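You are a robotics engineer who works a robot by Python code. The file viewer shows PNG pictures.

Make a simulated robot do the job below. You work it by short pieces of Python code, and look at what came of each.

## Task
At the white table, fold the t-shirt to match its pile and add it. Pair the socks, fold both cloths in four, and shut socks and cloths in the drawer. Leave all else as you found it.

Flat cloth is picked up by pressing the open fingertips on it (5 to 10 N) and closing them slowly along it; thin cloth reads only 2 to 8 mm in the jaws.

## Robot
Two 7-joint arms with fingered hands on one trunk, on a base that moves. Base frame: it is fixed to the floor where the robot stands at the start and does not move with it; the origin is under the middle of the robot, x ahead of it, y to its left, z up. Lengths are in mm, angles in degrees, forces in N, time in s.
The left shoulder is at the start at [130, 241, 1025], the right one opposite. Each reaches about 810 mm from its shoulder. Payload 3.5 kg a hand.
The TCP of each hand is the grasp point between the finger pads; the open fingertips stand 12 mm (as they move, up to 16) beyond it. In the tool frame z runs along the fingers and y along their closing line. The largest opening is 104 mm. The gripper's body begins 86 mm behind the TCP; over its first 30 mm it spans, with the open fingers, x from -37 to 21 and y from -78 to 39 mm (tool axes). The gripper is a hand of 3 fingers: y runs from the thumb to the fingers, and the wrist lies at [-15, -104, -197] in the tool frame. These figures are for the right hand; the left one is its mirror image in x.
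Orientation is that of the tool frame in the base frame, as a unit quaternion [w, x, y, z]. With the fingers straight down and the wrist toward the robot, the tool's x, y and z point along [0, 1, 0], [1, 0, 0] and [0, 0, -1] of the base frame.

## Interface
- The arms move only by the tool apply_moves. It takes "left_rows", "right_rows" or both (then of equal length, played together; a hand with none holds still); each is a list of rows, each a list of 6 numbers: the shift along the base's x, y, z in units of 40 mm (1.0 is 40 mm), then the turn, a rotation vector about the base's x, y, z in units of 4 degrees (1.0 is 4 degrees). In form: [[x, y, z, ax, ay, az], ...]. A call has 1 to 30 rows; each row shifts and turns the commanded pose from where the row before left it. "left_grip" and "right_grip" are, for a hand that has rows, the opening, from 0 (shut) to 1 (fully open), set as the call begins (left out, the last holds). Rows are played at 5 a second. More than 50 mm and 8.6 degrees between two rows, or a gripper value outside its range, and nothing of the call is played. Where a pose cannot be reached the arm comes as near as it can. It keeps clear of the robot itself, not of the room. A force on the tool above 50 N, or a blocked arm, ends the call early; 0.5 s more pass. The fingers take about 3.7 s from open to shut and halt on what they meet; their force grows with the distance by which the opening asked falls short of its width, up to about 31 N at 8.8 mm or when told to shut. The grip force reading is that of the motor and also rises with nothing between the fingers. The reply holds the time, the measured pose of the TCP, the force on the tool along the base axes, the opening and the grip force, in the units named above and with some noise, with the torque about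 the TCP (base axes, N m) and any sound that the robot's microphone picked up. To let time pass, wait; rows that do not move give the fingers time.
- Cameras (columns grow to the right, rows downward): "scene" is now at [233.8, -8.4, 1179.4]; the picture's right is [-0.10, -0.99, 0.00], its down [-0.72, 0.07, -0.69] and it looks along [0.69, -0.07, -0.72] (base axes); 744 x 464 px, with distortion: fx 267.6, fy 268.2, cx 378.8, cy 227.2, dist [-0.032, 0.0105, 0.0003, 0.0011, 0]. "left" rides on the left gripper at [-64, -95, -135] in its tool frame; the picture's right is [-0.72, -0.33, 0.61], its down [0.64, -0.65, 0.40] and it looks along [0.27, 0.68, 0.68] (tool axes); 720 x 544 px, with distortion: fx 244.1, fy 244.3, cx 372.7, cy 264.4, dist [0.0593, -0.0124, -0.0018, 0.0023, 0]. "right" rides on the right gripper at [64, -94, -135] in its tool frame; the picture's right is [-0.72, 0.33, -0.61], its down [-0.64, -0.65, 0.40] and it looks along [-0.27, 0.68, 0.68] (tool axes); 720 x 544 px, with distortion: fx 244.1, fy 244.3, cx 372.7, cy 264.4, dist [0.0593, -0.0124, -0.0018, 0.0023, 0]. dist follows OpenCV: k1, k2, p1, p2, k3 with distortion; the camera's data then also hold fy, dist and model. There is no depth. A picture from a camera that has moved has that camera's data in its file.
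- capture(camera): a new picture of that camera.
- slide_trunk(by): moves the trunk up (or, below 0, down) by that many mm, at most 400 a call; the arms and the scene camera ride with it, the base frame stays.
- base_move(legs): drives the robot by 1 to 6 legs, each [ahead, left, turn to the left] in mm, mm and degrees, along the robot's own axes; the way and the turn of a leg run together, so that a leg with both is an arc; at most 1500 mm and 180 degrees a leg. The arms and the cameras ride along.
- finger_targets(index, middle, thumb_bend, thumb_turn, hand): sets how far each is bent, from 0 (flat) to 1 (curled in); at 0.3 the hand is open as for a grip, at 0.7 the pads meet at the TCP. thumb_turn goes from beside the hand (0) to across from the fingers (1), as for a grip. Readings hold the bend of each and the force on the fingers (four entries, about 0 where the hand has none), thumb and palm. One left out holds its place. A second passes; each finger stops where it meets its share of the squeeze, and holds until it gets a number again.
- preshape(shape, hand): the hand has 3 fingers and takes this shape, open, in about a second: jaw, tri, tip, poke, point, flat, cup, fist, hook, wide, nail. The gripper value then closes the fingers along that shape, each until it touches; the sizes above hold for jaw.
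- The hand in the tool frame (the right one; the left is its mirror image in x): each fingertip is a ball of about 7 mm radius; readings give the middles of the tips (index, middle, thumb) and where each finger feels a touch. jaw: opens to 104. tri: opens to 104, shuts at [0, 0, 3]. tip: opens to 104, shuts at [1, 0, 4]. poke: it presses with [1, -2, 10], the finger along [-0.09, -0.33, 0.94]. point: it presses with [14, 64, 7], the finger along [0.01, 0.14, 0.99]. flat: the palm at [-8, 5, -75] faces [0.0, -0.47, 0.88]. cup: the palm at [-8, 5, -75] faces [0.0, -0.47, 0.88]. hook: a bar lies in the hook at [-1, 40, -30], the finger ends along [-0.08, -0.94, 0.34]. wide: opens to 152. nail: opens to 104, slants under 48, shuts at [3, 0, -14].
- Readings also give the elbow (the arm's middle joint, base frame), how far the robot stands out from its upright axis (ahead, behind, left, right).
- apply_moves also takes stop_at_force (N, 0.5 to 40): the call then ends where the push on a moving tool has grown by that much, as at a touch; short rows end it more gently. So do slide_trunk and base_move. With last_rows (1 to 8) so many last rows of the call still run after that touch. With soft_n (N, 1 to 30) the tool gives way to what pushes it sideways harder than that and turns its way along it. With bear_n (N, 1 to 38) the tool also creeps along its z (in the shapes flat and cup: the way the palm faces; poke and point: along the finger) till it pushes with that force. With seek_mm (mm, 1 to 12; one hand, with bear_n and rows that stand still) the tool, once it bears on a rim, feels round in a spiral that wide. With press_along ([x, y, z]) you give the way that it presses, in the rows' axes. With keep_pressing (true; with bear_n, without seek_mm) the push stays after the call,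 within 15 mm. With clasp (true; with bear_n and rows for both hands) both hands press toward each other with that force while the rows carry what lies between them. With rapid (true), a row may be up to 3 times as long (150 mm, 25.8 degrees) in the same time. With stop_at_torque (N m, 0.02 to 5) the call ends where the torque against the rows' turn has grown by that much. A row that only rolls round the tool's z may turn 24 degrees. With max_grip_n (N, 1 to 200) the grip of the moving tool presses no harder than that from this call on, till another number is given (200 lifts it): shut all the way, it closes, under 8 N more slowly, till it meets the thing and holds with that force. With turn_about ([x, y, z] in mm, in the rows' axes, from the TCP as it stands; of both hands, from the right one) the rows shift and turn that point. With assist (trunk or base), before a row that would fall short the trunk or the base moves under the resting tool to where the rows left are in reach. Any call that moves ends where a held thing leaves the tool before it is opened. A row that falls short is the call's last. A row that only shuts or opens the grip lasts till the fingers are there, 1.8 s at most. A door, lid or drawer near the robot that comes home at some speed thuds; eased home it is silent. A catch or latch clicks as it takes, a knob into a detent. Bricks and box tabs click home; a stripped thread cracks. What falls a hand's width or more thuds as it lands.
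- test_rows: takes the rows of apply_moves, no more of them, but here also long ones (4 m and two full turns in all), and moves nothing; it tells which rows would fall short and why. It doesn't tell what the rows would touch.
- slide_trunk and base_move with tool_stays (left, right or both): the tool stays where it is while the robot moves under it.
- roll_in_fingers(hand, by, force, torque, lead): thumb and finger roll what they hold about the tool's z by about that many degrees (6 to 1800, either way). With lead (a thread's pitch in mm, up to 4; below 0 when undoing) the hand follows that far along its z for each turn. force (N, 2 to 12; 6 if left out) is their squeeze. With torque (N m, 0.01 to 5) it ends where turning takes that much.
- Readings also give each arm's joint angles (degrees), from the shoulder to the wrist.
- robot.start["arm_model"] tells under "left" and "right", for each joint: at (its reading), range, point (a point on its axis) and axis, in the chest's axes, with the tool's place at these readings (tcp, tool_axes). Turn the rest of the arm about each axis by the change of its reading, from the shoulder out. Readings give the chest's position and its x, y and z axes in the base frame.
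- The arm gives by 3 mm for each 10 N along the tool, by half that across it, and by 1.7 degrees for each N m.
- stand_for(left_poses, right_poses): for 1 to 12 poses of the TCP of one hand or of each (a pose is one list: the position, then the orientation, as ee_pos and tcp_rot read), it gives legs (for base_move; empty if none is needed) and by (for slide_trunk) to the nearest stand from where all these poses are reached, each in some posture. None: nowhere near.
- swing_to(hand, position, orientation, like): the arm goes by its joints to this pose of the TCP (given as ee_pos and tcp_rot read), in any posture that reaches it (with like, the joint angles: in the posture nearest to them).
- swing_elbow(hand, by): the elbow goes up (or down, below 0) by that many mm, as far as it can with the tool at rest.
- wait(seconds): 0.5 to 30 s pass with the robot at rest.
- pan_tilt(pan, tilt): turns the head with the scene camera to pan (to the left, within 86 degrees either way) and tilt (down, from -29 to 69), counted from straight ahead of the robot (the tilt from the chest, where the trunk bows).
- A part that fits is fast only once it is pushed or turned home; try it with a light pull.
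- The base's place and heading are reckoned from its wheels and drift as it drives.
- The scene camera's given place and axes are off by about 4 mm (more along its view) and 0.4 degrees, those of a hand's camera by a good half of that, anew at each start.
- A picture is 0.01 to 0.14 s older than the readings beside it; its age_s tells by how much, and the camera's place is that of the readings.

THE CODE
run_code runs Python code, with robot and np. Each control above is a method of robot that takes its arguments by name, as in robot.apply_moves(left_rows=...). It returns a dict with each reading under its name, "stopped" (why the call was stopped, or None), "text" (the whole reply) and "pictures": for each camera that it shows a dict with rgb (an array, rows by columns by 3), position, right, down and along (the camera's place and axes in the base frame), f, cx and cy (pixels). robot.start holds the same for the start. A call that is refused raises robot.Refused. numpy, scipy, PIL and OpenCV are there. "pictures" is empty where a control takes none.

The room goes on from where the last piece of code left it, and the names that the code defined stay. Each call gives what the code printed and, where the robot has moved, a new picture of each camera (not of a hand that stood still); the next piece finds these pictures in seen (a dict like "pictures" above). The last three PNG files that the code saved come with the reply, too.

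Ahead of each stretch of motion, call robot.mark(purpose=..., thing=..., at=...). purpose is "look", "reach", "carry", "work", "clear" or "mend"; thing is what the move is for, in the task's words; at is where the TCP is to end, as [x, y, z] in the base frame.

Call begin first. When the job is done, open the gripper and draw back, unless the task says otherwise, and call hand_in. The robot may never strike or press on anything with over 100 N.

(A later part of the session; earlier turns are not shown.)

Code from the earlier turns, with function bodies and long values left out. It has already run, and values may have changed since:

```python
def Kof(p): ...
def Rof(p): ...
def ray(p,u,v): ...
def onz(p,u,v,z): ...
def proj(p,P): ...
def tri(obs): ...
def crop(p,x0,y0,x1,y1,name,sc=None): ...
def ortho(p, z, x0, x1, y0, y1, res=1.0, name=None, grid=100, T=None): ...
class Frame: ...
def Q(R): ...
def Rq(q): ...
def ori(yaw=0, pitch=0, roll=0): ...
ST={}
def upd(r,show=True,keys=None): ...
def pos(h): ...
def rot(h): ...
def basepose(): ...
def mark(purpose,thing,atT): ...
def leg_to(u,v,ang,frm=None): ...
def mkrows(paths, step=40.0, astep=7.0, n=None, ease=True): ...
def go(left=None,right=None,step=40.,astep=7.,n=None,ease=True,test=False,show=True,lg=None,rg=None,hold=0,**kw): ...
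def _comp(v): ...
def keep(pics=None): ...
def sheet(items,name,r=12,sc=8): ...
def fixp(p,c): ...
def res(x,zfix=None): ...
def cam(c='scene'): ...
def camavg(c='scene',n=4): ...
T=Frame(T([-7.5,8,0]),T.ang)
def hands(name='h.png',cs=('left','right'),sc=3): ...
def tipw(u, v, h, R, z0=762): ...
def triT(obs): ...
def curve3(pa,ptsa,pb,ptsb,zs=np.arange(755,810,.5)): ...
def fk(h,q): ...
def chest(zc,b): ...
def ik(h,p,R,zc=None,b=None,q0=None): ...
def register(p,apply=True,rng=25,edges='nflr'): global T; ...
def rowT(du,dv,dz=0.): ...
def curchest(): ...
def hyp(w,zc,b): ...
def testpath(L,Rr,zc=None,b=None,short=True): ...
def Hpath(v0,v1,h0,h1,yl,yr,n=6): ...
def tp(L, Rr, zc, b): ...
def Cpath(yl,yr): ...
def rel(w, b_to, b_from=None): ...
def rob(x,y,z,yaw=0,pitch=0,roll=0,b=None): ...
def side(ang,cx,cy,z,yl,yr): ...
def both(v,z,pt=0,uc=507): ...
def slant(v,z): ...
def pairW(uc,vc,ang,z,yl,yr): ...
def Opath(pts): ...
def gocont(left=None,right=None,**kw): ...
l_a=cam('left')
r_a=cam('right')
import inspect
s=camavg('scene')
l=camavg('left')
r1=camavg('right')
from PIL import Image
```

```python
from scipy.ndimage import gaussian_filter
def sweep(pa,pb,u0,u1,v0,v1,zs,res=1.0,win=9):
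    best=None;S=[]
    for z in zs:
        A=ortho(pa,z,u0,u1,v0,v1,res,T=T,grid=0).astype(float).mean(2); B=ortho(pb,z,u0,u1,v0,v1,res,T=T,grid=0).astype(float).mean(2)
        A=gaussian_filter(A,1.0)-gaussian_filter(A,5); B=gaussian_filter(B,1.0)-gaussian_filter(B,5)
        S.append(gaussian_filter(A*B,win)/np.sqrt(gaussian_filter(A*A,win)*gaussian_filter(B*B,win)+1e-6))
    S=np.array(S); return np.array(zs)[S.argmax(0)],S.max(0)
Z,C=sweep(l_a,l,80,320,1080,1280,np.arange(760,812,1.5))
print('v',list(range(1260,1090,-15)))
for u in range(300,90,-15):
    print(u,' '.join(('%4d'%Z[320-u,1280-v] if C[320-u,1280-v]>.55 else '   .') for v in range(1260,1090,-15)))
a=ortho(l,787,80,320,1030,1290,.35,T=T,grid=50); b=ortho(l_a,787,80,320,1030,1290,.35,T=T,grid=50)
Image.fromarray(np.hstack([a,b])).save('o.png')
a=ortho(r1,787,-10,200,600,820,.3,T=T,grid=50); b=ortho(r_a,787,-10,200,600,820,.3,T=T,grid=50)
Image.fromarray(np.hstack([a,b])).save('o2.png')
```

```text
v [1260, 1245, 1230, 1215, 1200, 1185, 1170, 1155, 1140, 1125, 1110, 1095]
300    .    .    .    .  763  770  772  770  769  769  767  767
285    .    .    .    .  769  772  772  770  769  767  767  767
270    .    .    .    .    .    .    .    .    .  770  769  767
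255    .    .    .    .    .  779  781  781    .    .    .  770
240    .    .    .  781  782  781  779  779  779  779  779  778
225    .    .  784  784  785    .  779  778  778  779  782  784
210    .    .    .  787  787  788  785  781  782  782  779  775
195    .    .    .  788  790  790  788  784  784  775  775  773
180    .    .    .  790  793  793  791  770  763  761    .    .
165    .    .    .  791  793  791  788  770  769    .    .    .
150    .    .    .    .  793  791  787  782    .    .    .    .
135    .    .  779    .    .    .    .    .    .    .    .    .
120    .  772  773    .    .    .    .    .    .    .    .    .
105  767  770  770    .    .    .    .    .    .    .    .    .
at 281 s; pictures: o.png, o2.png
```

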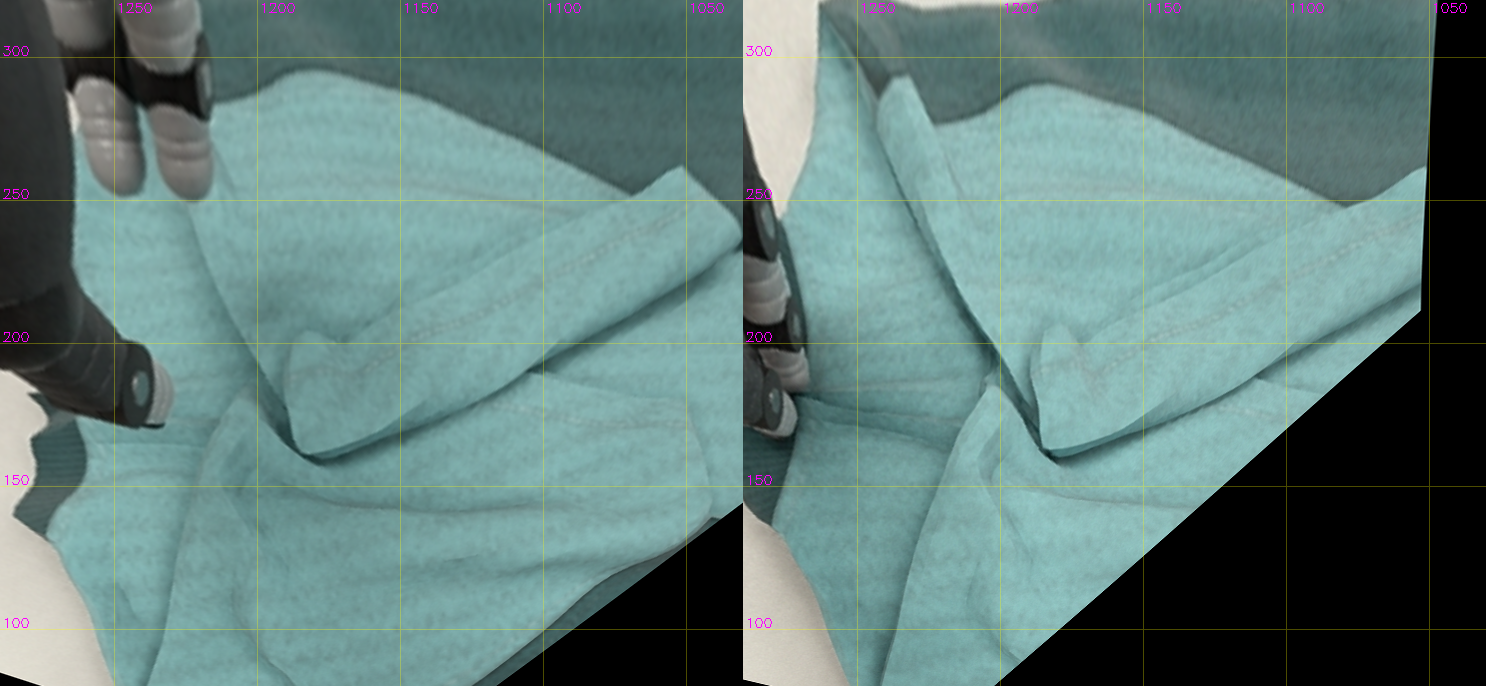

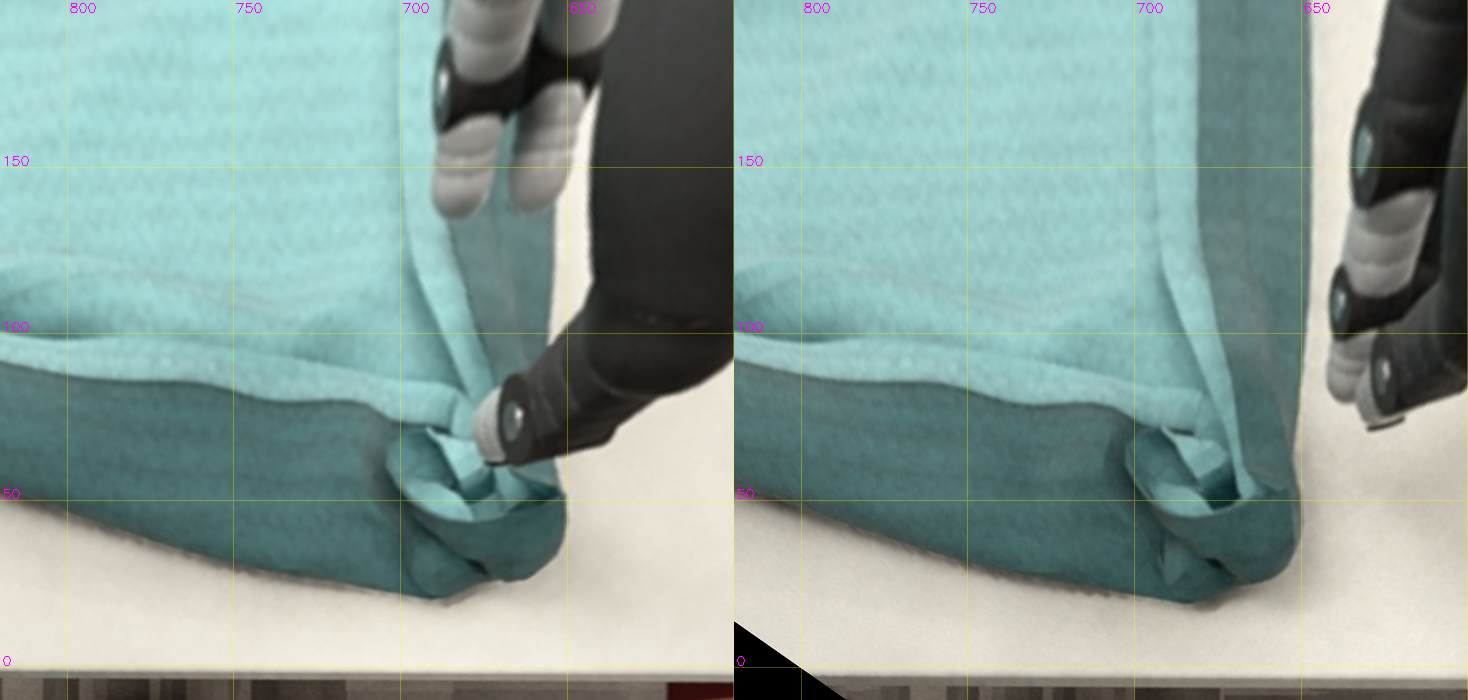

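```python
def inv_ortho(p,z,u,v): return proj(p,T([u,v,z]))[0]
# band edge (outer light edge) points in both orthos at z=787
for nm,A,B in [('band edge u150',(150,697),(150,692.5)),('band edge u120',(120,696),(120,691))]:
    pass
Z,C=sweep(r_a,r1,20,400,620,760,np.arange(758,812,1.5),win=6)
print('v',list(range(740,630,-10)))
for u in range(380,30,-20):
    print('%3d'%u,' '.join(('%4d'%Z[400-u,760-v] if C[400-u,760-v]>.6 else '   .') for v in range(740,630,-10)))
ims=[ortho(p,775,0,420,610,760,.4,T=T,grid=50) for p in (r1,r_a,s)]
Image.fromarray(np.hstack(ims)).save('o2.png')
print(T.inv(r1['position']),T.inv(r_a['position']),T.inv(s['position']))
```

```text
v [740, 730, 720, 710, 700, 690, 680, 670, 660, 650, 640]
380  774  788  788  804  804  791  791  791  789  767    .
360  776  776  780  779  788  786  783  782  773  770    .
340  780  780  782  776  776  783  773  791  791    .    .
320  779  782  782  782  774  774  771  767    .    .    .
300  774  774  771  768  767  765  765  765    .    .    .
280  776  765  764  764  764  765  765    .    .    .    .
260  764  764  764  762  764  764  764    .    .    .    .
240  764  764  764  762  764  764  768    .    .    .    .
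220  762  762  762  764  764  759  758    .    .    .    .
200  762  761  762  761  762  758    .  806    .    .    .
180  761  761  761  762  762  758    .    .    .    .    .
160  761  761  762  762  764  761  758    .    .  758  758
140  762  762  765  767  767  767  767  767  764  758  758
120  770  770  770  768  768  770  771  771  767    .  779
100  776  774  776  774  768  773  773  776    .    .    .
 80  779  779  779  780  782  780  779    .    .    .    .
 60  777  777  780  780  777  782  783  780  779    .  777
 40  771  770  767  767  767  767  780  758  783  785  785
[-24.00213146 744.76452489 972.21545527] [-32.2005617  690.64347143 950.52632719] [-112.63927042  881.97577513 1373.70499765]
at 281 s; pictures: o2.png
```

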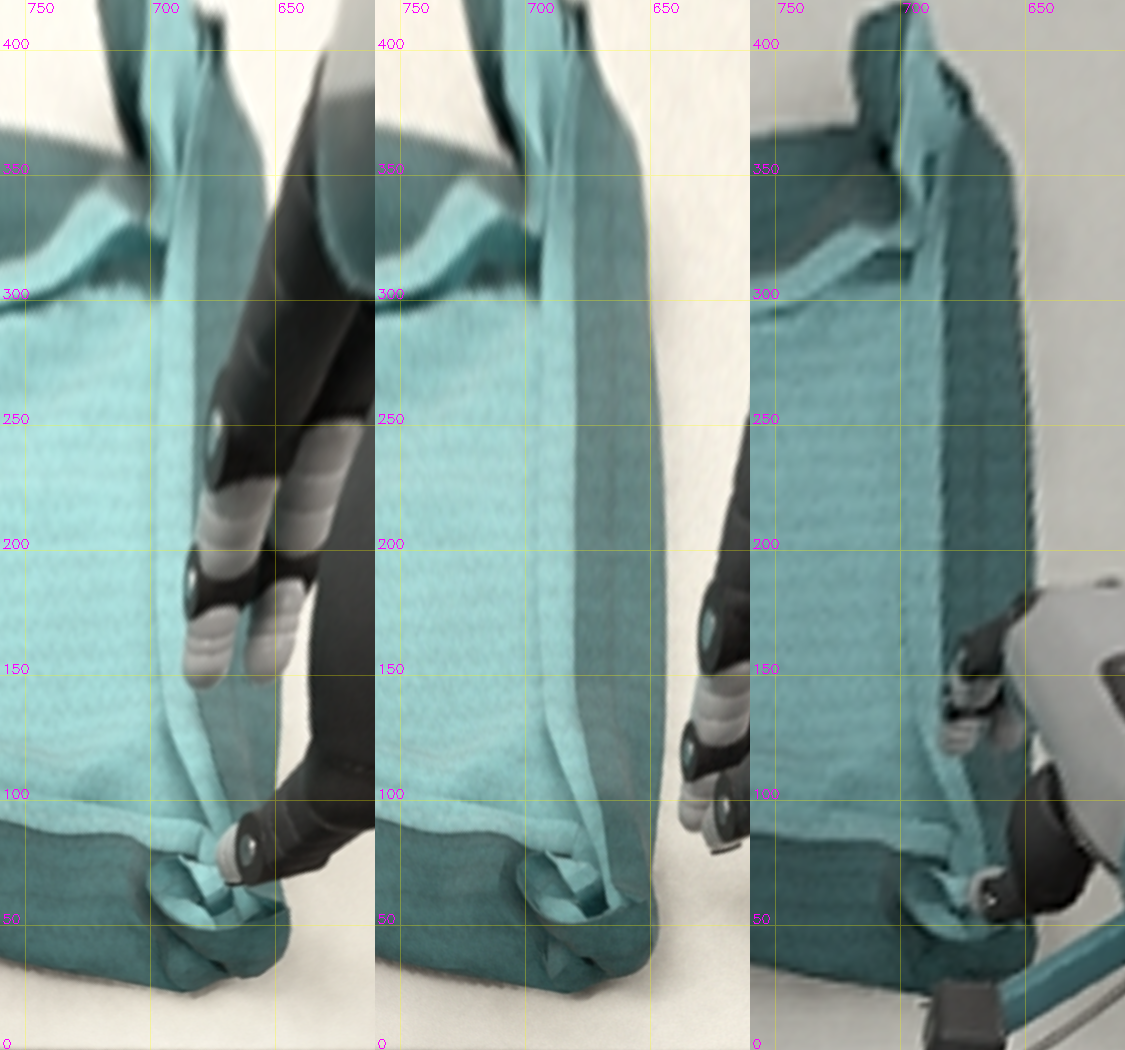

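```python
L=[((192,1185,825),ori(5)),((193,1178,800),ori(8))]
Rr=[((102,670,822),ori(75)),((104,668,797),ori(85))]
t=go(left=L+[((193,1178,791),ori(8)),((300,1170,880),ori(0,10)),((400,1160,860),ori(-8,20)),((485,1155,785),ori(-10,28))],
     right=Rr+[((104,668,779),ori(85)),((104,640,795),ori(85)),((102,600,785),ori(85)),((100,580,778),ori(85))],test=True)
```

```text
TEST 25 left hand would fall short: row 25 (row 25: the arm is stretched; short by 16.0 mm and 1.0 degrees; the last pose is in reach with the trunk moved by -100.0 mm; with assist the robot looks for a place from which the rows are in reach)
left fingertips at the last pose, as now bent (base frame): [[787.0, 746.0, 795.0], [784.0, 763.0, 795.0], [735.0, 746.0, 769.0]]
right fingertips at the last pose, as now bent (base frame): [[551.0, 112.0, 774.0], [568.0, 116.0, 775.0], [569.0, 58.0, 775.0]]
at 281 s; pictures: scene
```

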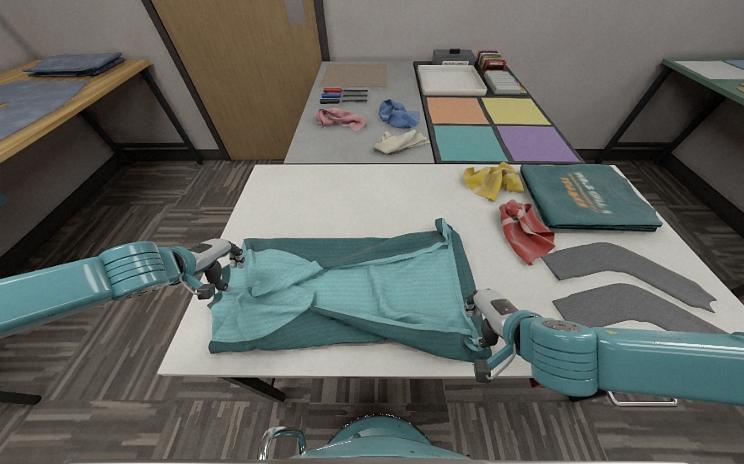

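```python
mark('mend','t-shirt',(104,668,790))
r=go(left=[((192,1185,825),ori(5)),((193,1178,802),ori(8))],right=[((102,670,822),ori(72)),((104,668,792),ori(85))],lg=0.34,rg=0.43,astep=8)
hands()
```

```text
t 283.8 stopped: None
  left T [ 193.4 1177.7  802.5] F [-0.5, 0.9, 0.2] gap 35.3 gf 0.0 elb [ -83. 1377. 1102.] q [45.4, 61.7, -75.2, 113.4, 17.6, -58.6, 78.7]
  right T [104.  668.6 791.8] F [2.1, -2.0, -0.5] gap 44.3 gf 0.1 elb [ -32.  395. 1164.] q [79.2, 59.7, -117.2, 106.2, 107.4, -25.5, -61.6]
  > left joints allow a turn about the tool's z of: [40.0, -120.0]
  > right joints allow a turn about the tool's z of: [10.0, -190.0]
at 284 s; pictures: scene, right, left, h.png
```

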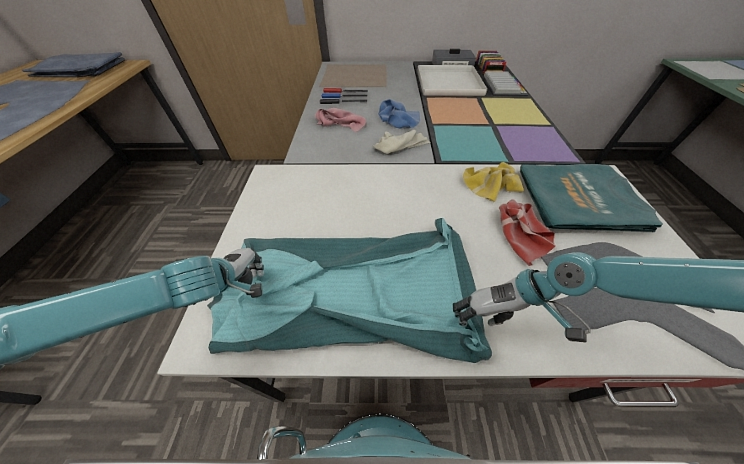

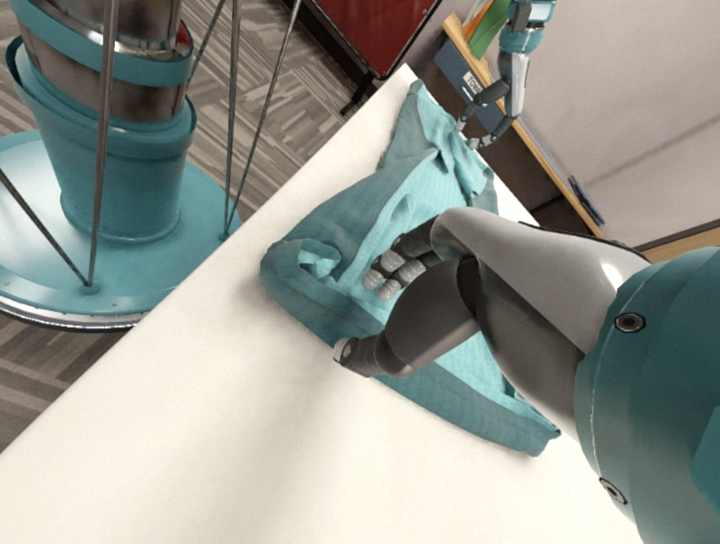

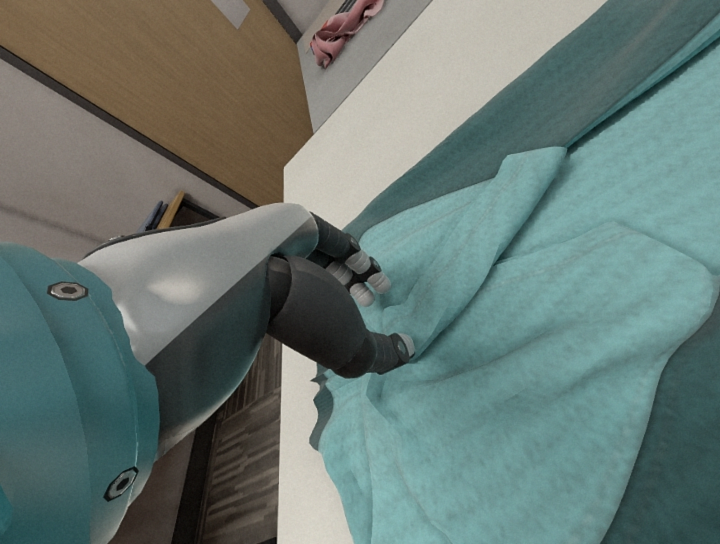

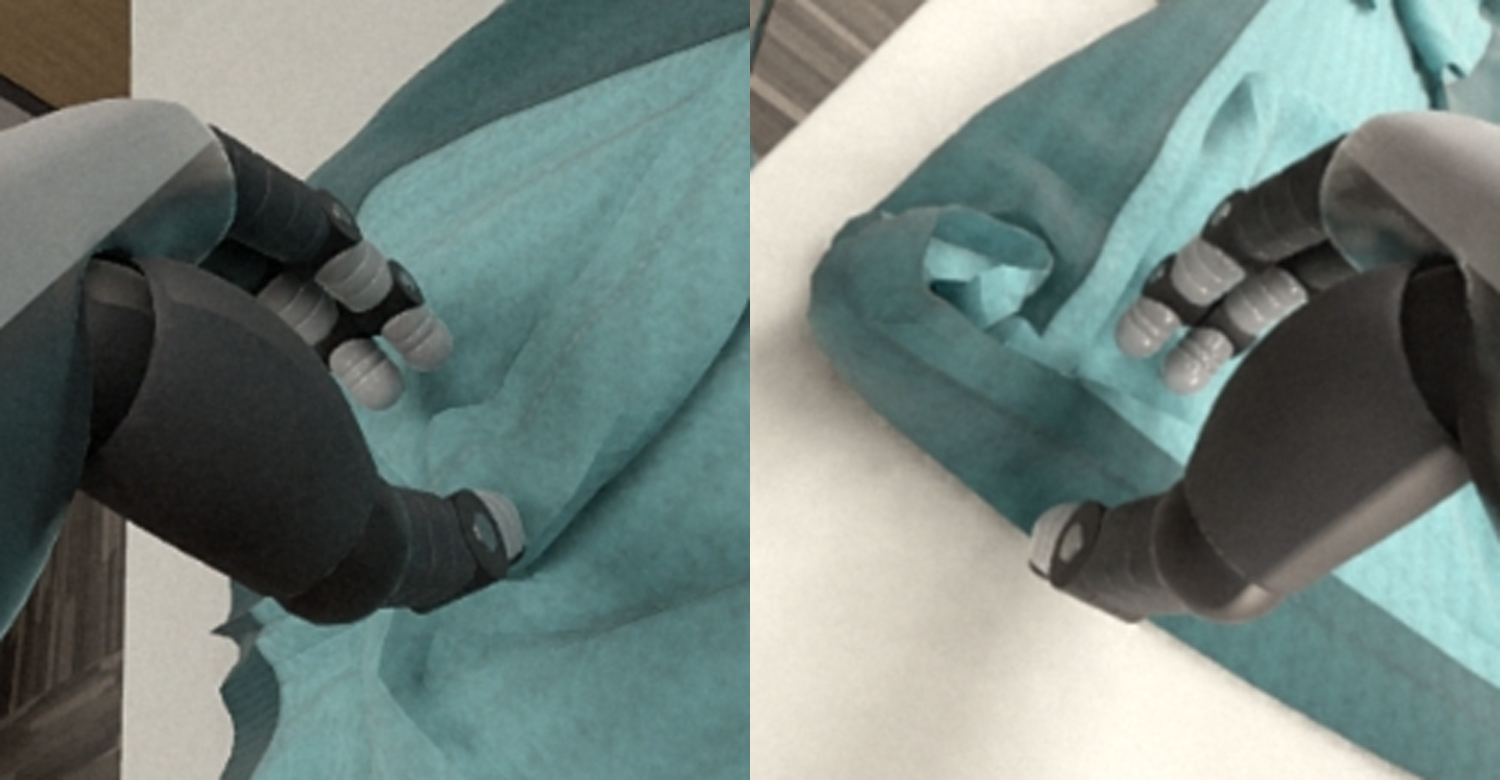

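```python
r=go(left=[((193,1178,788),None)],right=[((104,668,778),None)],n=2,show=False)
r=go(left=[((191,1178,787),None)],right=[((104,662,778),None)],n=10,ease=False,lg=0,rg=0,max_grip_n=14)
print(ST['left_fingertips'] if 'left_fingertips' in ST else [k for k in ST if 'tip' in k])
print(ST.get('right_fingertips'))
hands()
```

```text
t 288.2 stopped: None
  left T [ 191.1 1177.9  787.2] F [0.1, 0.4, 0.9] gap 0.0 gf 14.1 elb [ -84. 1373. 1095.] q [43.7, 60.6, -75.5, 111.4, 15.4, -57.0, 79.6]
  right T [104.1 662.3 777.7] F [1.9, -1.5, -0.9] gap 0.0 gf 14.0 elb [ -34.  397. 1155.] q [76.0, 59.4, -115.5, 103.5, 109.5, -25.3, -65.7]
  > left joints allow a turn about the tool's z of: [40.0, -120.0]
  > right joints allow a turn about the tool's z of: [10.0, -190.0]
[[-4.6, 3.0, 4.0], [11.6, 0.6, 5.5], [1.2, -9.1, 4.2]]
[[5.6, 3.1, 4.4], [-11.2, 1.6, 3.8], [-0.8, -10.1, 3.1]]
at 288 s; pictures: scene, right, left, h.png
```

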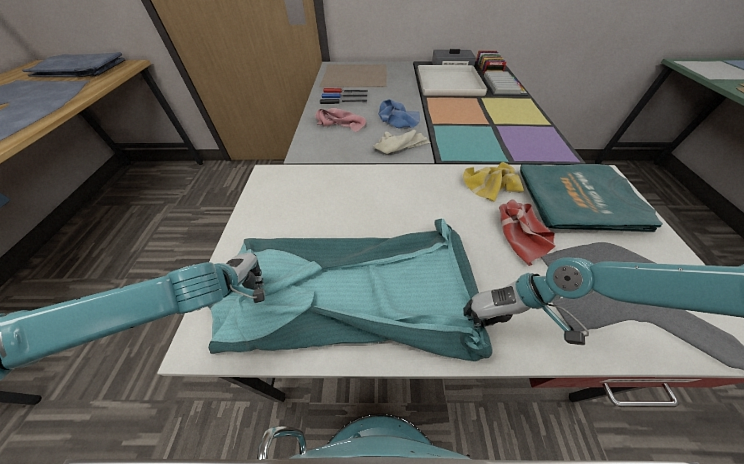

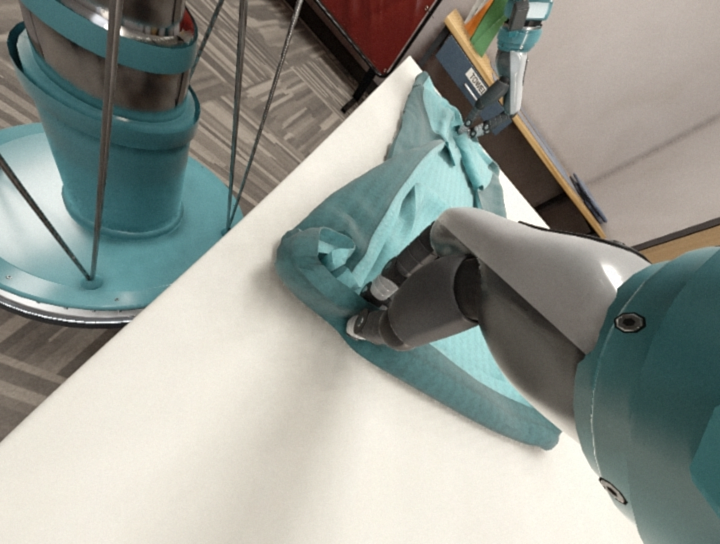

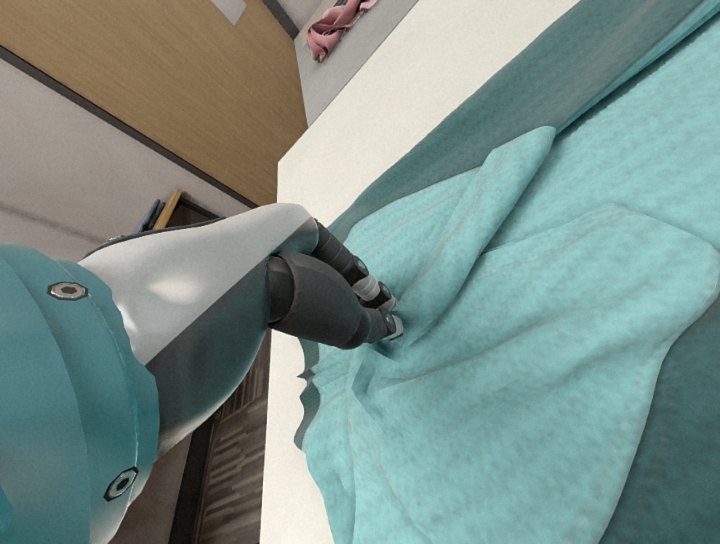

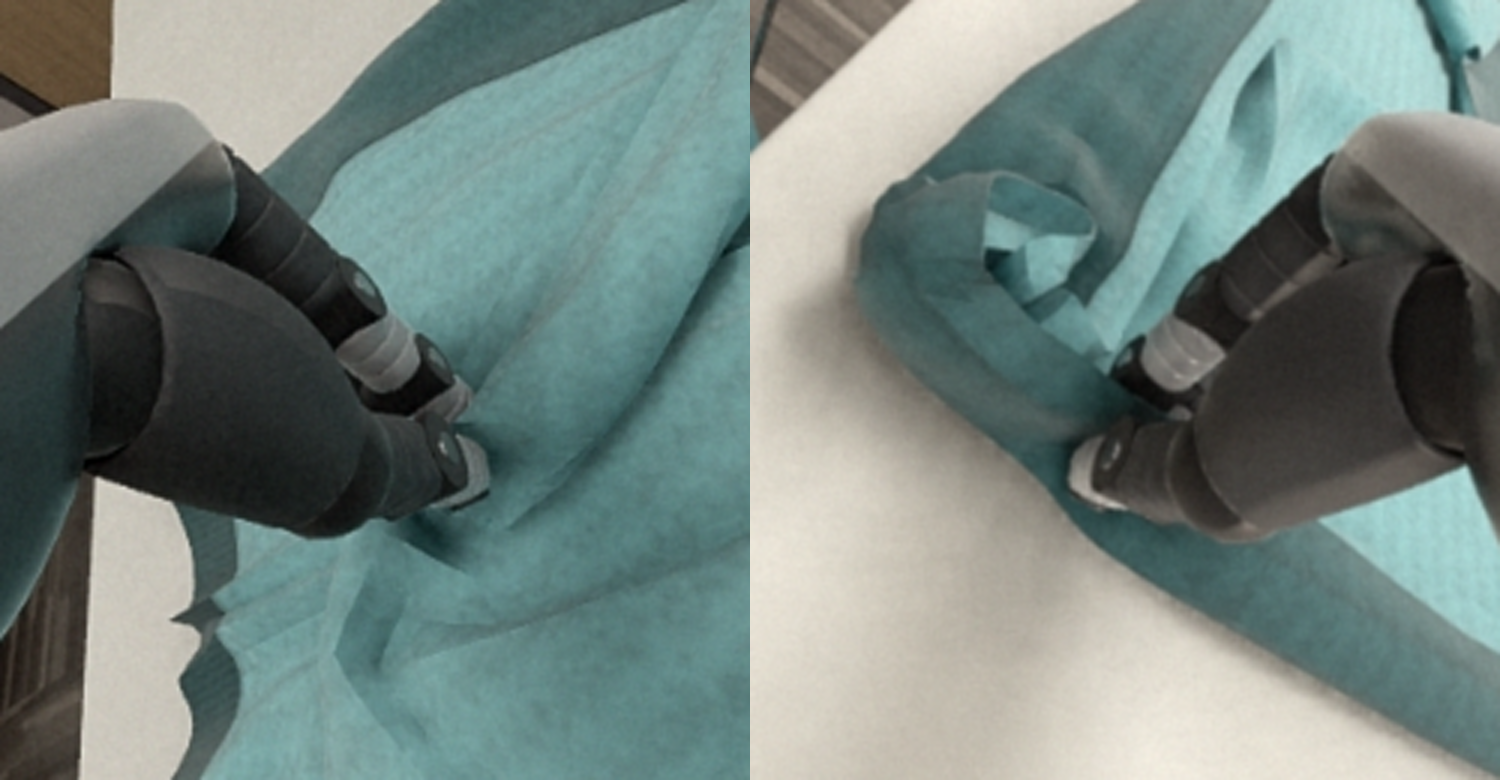

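```python
mark('work','t-shirt',(255,1172,865))
r=go(left=[((215,1176,830),ori(5,4)),((255,1172,865),ori(0,8))],right=[((105,645,797),None),((106,620,803),None)],step=22)
print(ST['left_fingertips'],ST['right_fingertips'])
s=camavg('scene'); crop(s,170,170,560,400,'s.png',3)
```

```text
t 290.6 stopped: None
  left T [ 255.  1172.2  864.4] F [-0.8, 0.3, -0.1] gap 0.0 gf 14.1 elb [ -67. 1377. 1120.] q [53.0, 61.8, -73.6, 112.2, 20.0, -53.7, 69.9]
  right T [106.5 620.7 802.9] F [1.8, -1.3, -1.6] gap 0.0 gf 14.2 elb [ -61.  377. 1172.] q [78.0, 66.5, -113.3, 103.9, 116.2, -31.9, -74.5]
  > left joints allow a turn about the tool's z of: [30.0, -130.0]
  > right joints allow a turn about the tool's z of: [10.0, -180.0]
[[-4.6, 3.0, 4.0], [11.6, 0.6, 5.5], [1.2, -9.1, 4.2]] [[5.6, 3.1, 4.4], [-11.2, 1.6, 3.8], [-0.8, -10.1, 3.1]]
at 291 s; pictures: scene, right, left, s.png
```

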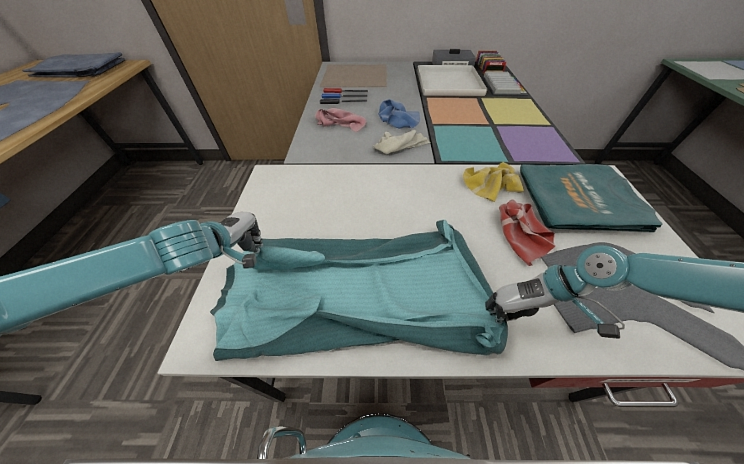

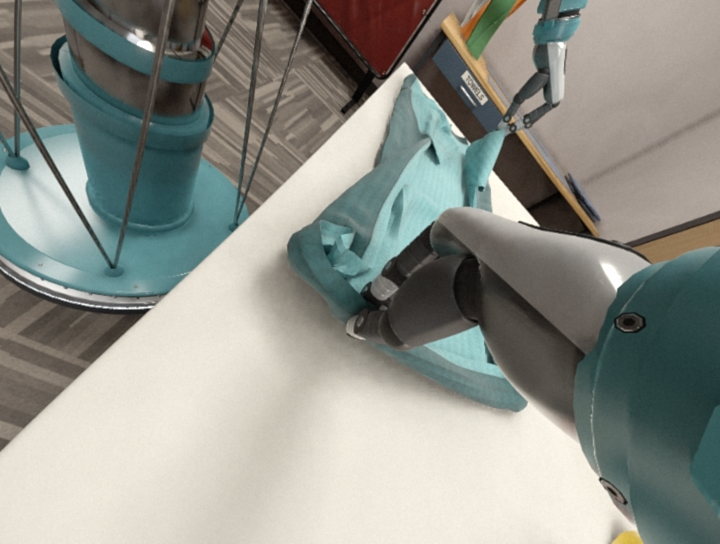

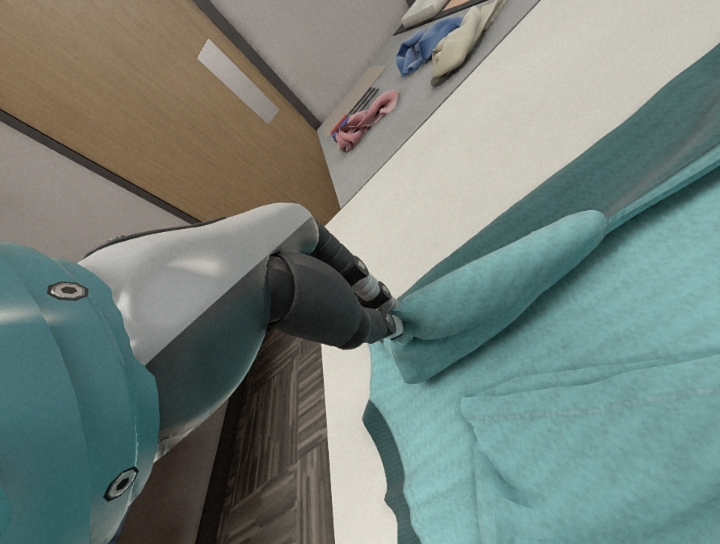

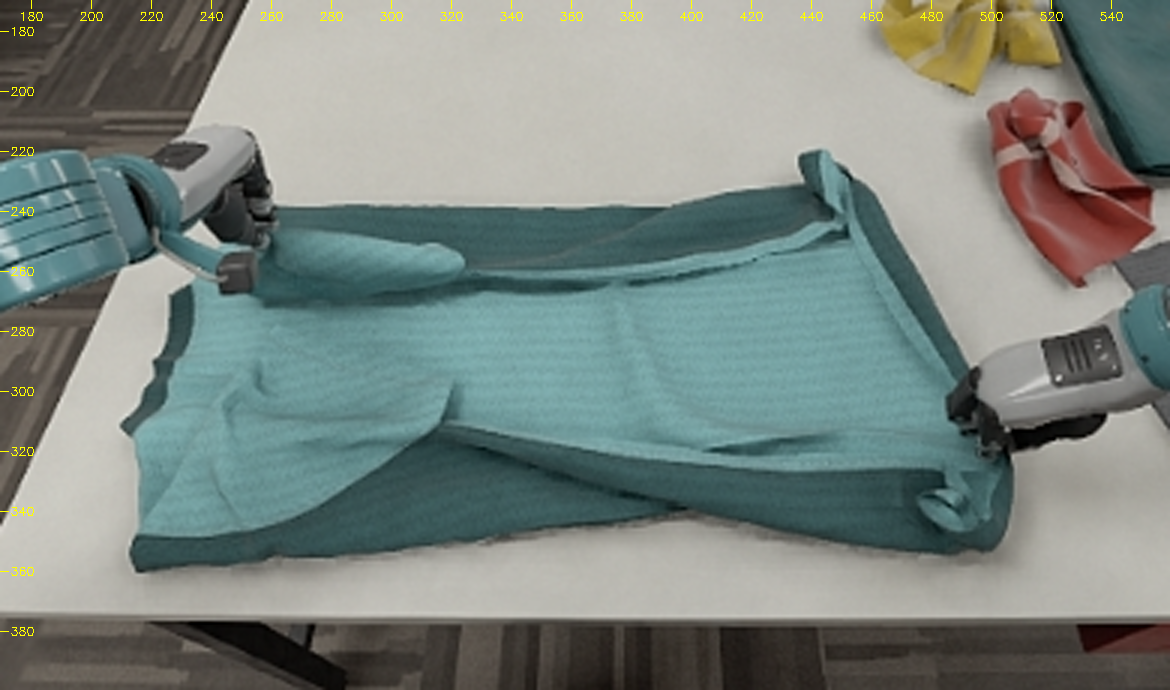

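```python
L=[((330,1160,900),ori(-4,14)),((410,1152,850),ori(-8,22)),((465,1148,790),ori(-10,27))]
Rr=[((108,615,845),ori(85,15)),((106,602,815),ori(85,28)),((102,590,783),ori(85,35))]
t=go(left=L,right=Rr,test=True)
if 'every row is in reach' in t['text']:
    mark('work','t-shirt',L[-1][0])
    r=go(left=L,right=Rr,step=25)
    s=camavg('scene'); crop(s,170,170,560,400,'s.png',3); hands()
```

```text
TEST 8 every row is in reach
left fingertips at the last pose, as now bent (base frame): [[747.0, 732.0, 788.0], [743.0, 749.0, 786.0], [735.0, 737.0, 782.0]]
right fingertips at the last pose, as now bent (base frame): [[556.0, 99.0, 781.0], [572.0, 101.0, 781.0], [564.0, 89.0, 773.0]]
t 293.7 stopped: None
  left T [ 464.2 1147.2  789.3] F [-0.6, 0.6, -1.1] gap 0.0 gf 14.2 elb [  45. 1201. 1057.] q [59.0, 19.8, -69.9, 28.1, 9.4, 2.8, 57.1]
  right T [101.2 589.9 783.1] F [0.0, -1.9, 0.0] gap 0.0 gf 14.1 elb [ -94.  394. 1088.] q [40.8, 60.8, -79.7, 66.5, 165.1, -68.5, -133.0]
  > left joints allow a turn about the tool's z of: [10.0, -60.0]
  > right joints allow a turn about the tool's z of: [90.0, -80.0]
at 294 s; pictures: scene, right, left, s.png, h.png
```

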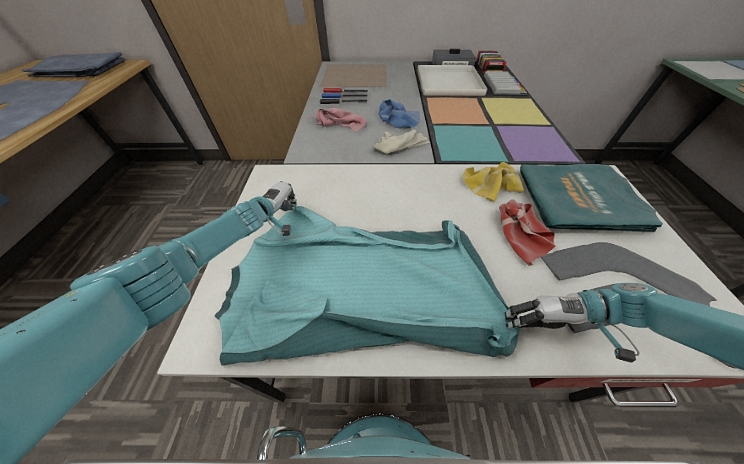

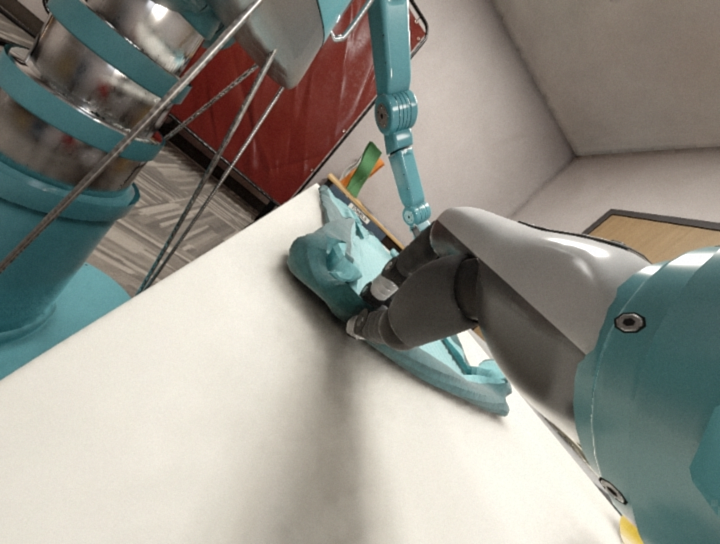

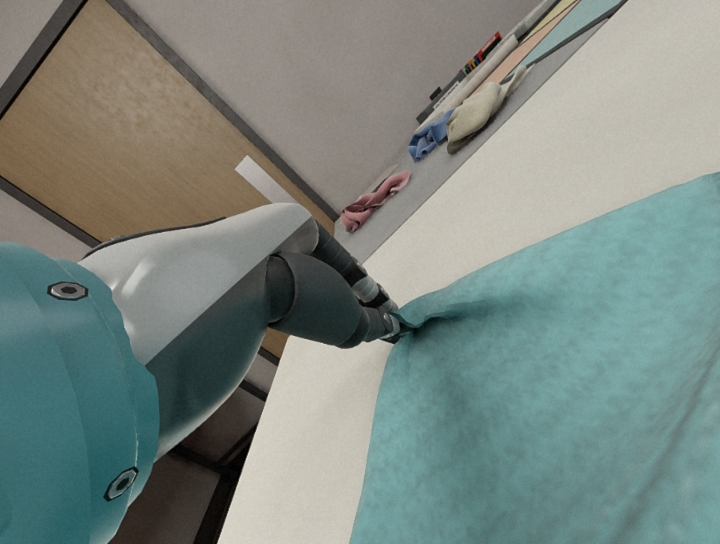

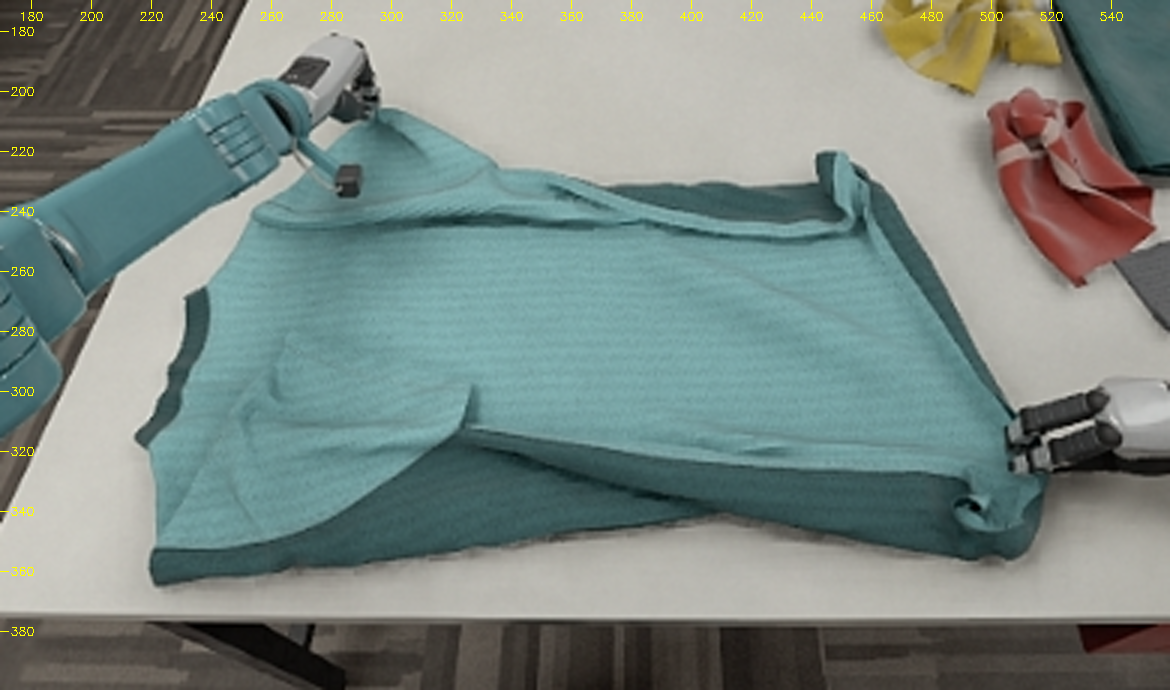

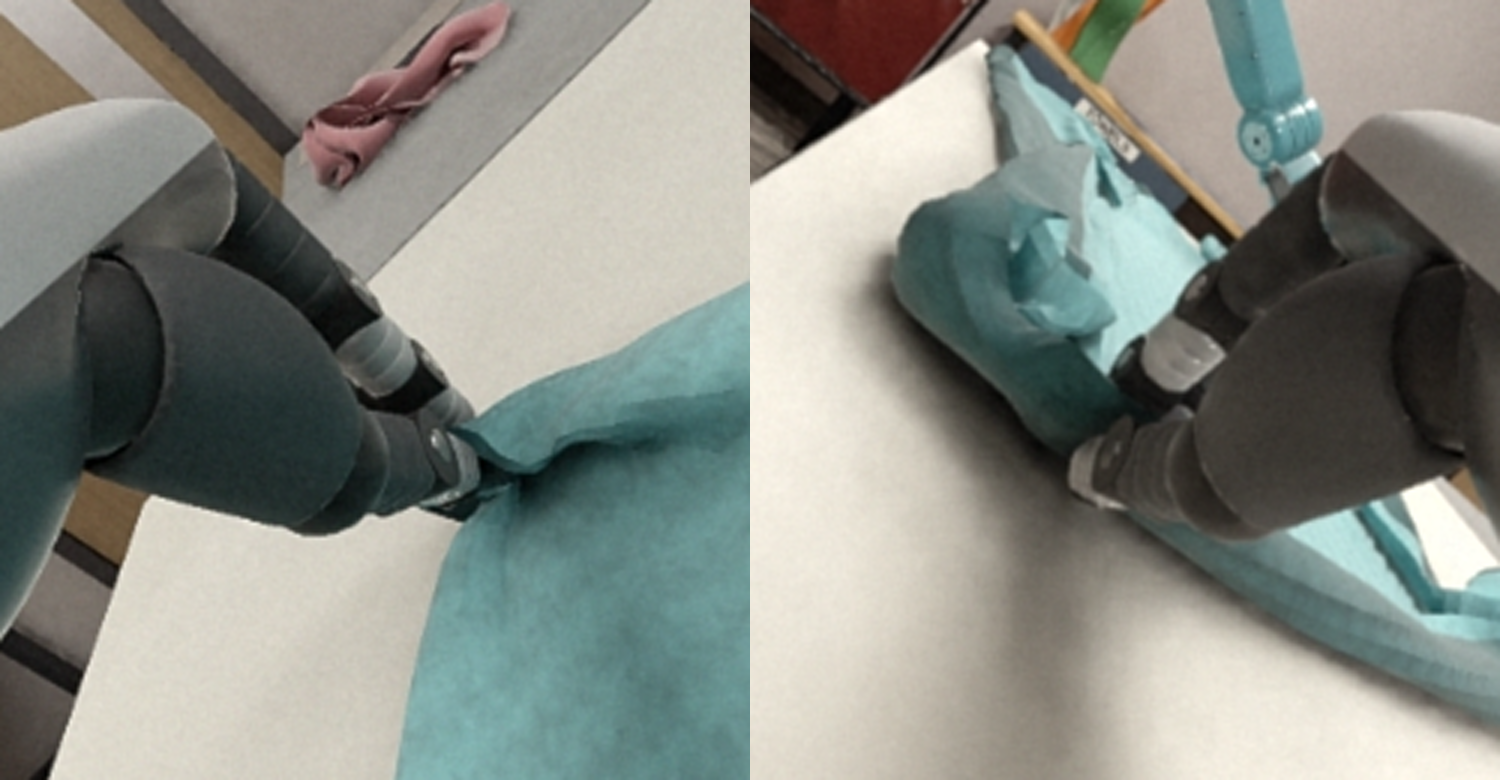

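```python
mark('clear','t-shirt',(100,565,800))
r=go(left=[((466,1148,792),None)],right=[((101,586,786),None)],n=4,lg=0.3,rg=0.24,show=False)
r=gocont(left=[((468,1152,815),ori(-10,25))],right=[((99,555,787),None)],n=3,show=False)
mark('reach','t-shirt',(75,630,850))
L=[((420,1165,860),ori(-8,18)),((195,1190,840),ori(0))]
Rr=[((95,560,830),ori(70,20)),((75,625,850),ori(15))]
t=go(left=L,right=Rr,test=True)
if 'every row is in reach' in t['text']:
    r=gocont(left=L,right=Rr,lg=0.38,rg=0.4,astep=8)
    s=camavg('scene'); l=camavg('left'); r1=camavg('right')
    ortho(s,770,-50,560,520,1380,0.62,'o.png',T=T,grid=50); hands()
```

```text
TEST 14 every row is in reach
left fingertips at the last pose, as now bent (base frame): [[496.0, 698.0, 836.0], [491.0, 714.0, 836.0], [449.0, 689.0, 837.0]]
right fingertips at the last pose, as now bent (base frame): [[539.0, 136.0, 847.0], [549.0, 123.0, 847.0], [508.0, 110.0, 847.0]]
t 301.0 stopped: None
  left T [ 195.5 1190.1  840.2] F [-0.2, 0.3, -0.4] gap 40.0 gf 0.1 elb [ -76. 1395. 1158.] q [67.3, 68.7, -95.7, 117.6, 23.8, -50.8, 76.3]
  right T [ 75.5 625.4 850.5] F [0.0, 0.1, 0.1] gap 41.8 gf 0.0 elb [-264.  447. 1007.] q [-18.3, 41.1, -3.7, 139.5, 24.1, -67.5, 19.0]
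  > left joints allow a turn about the tool's z of: [30.0, -120.0]
  > right joints allow a turn about the tool's z of: [80.0, -270.0]
at 301 s; pictures: scene, right, left, o.png, h.png
```

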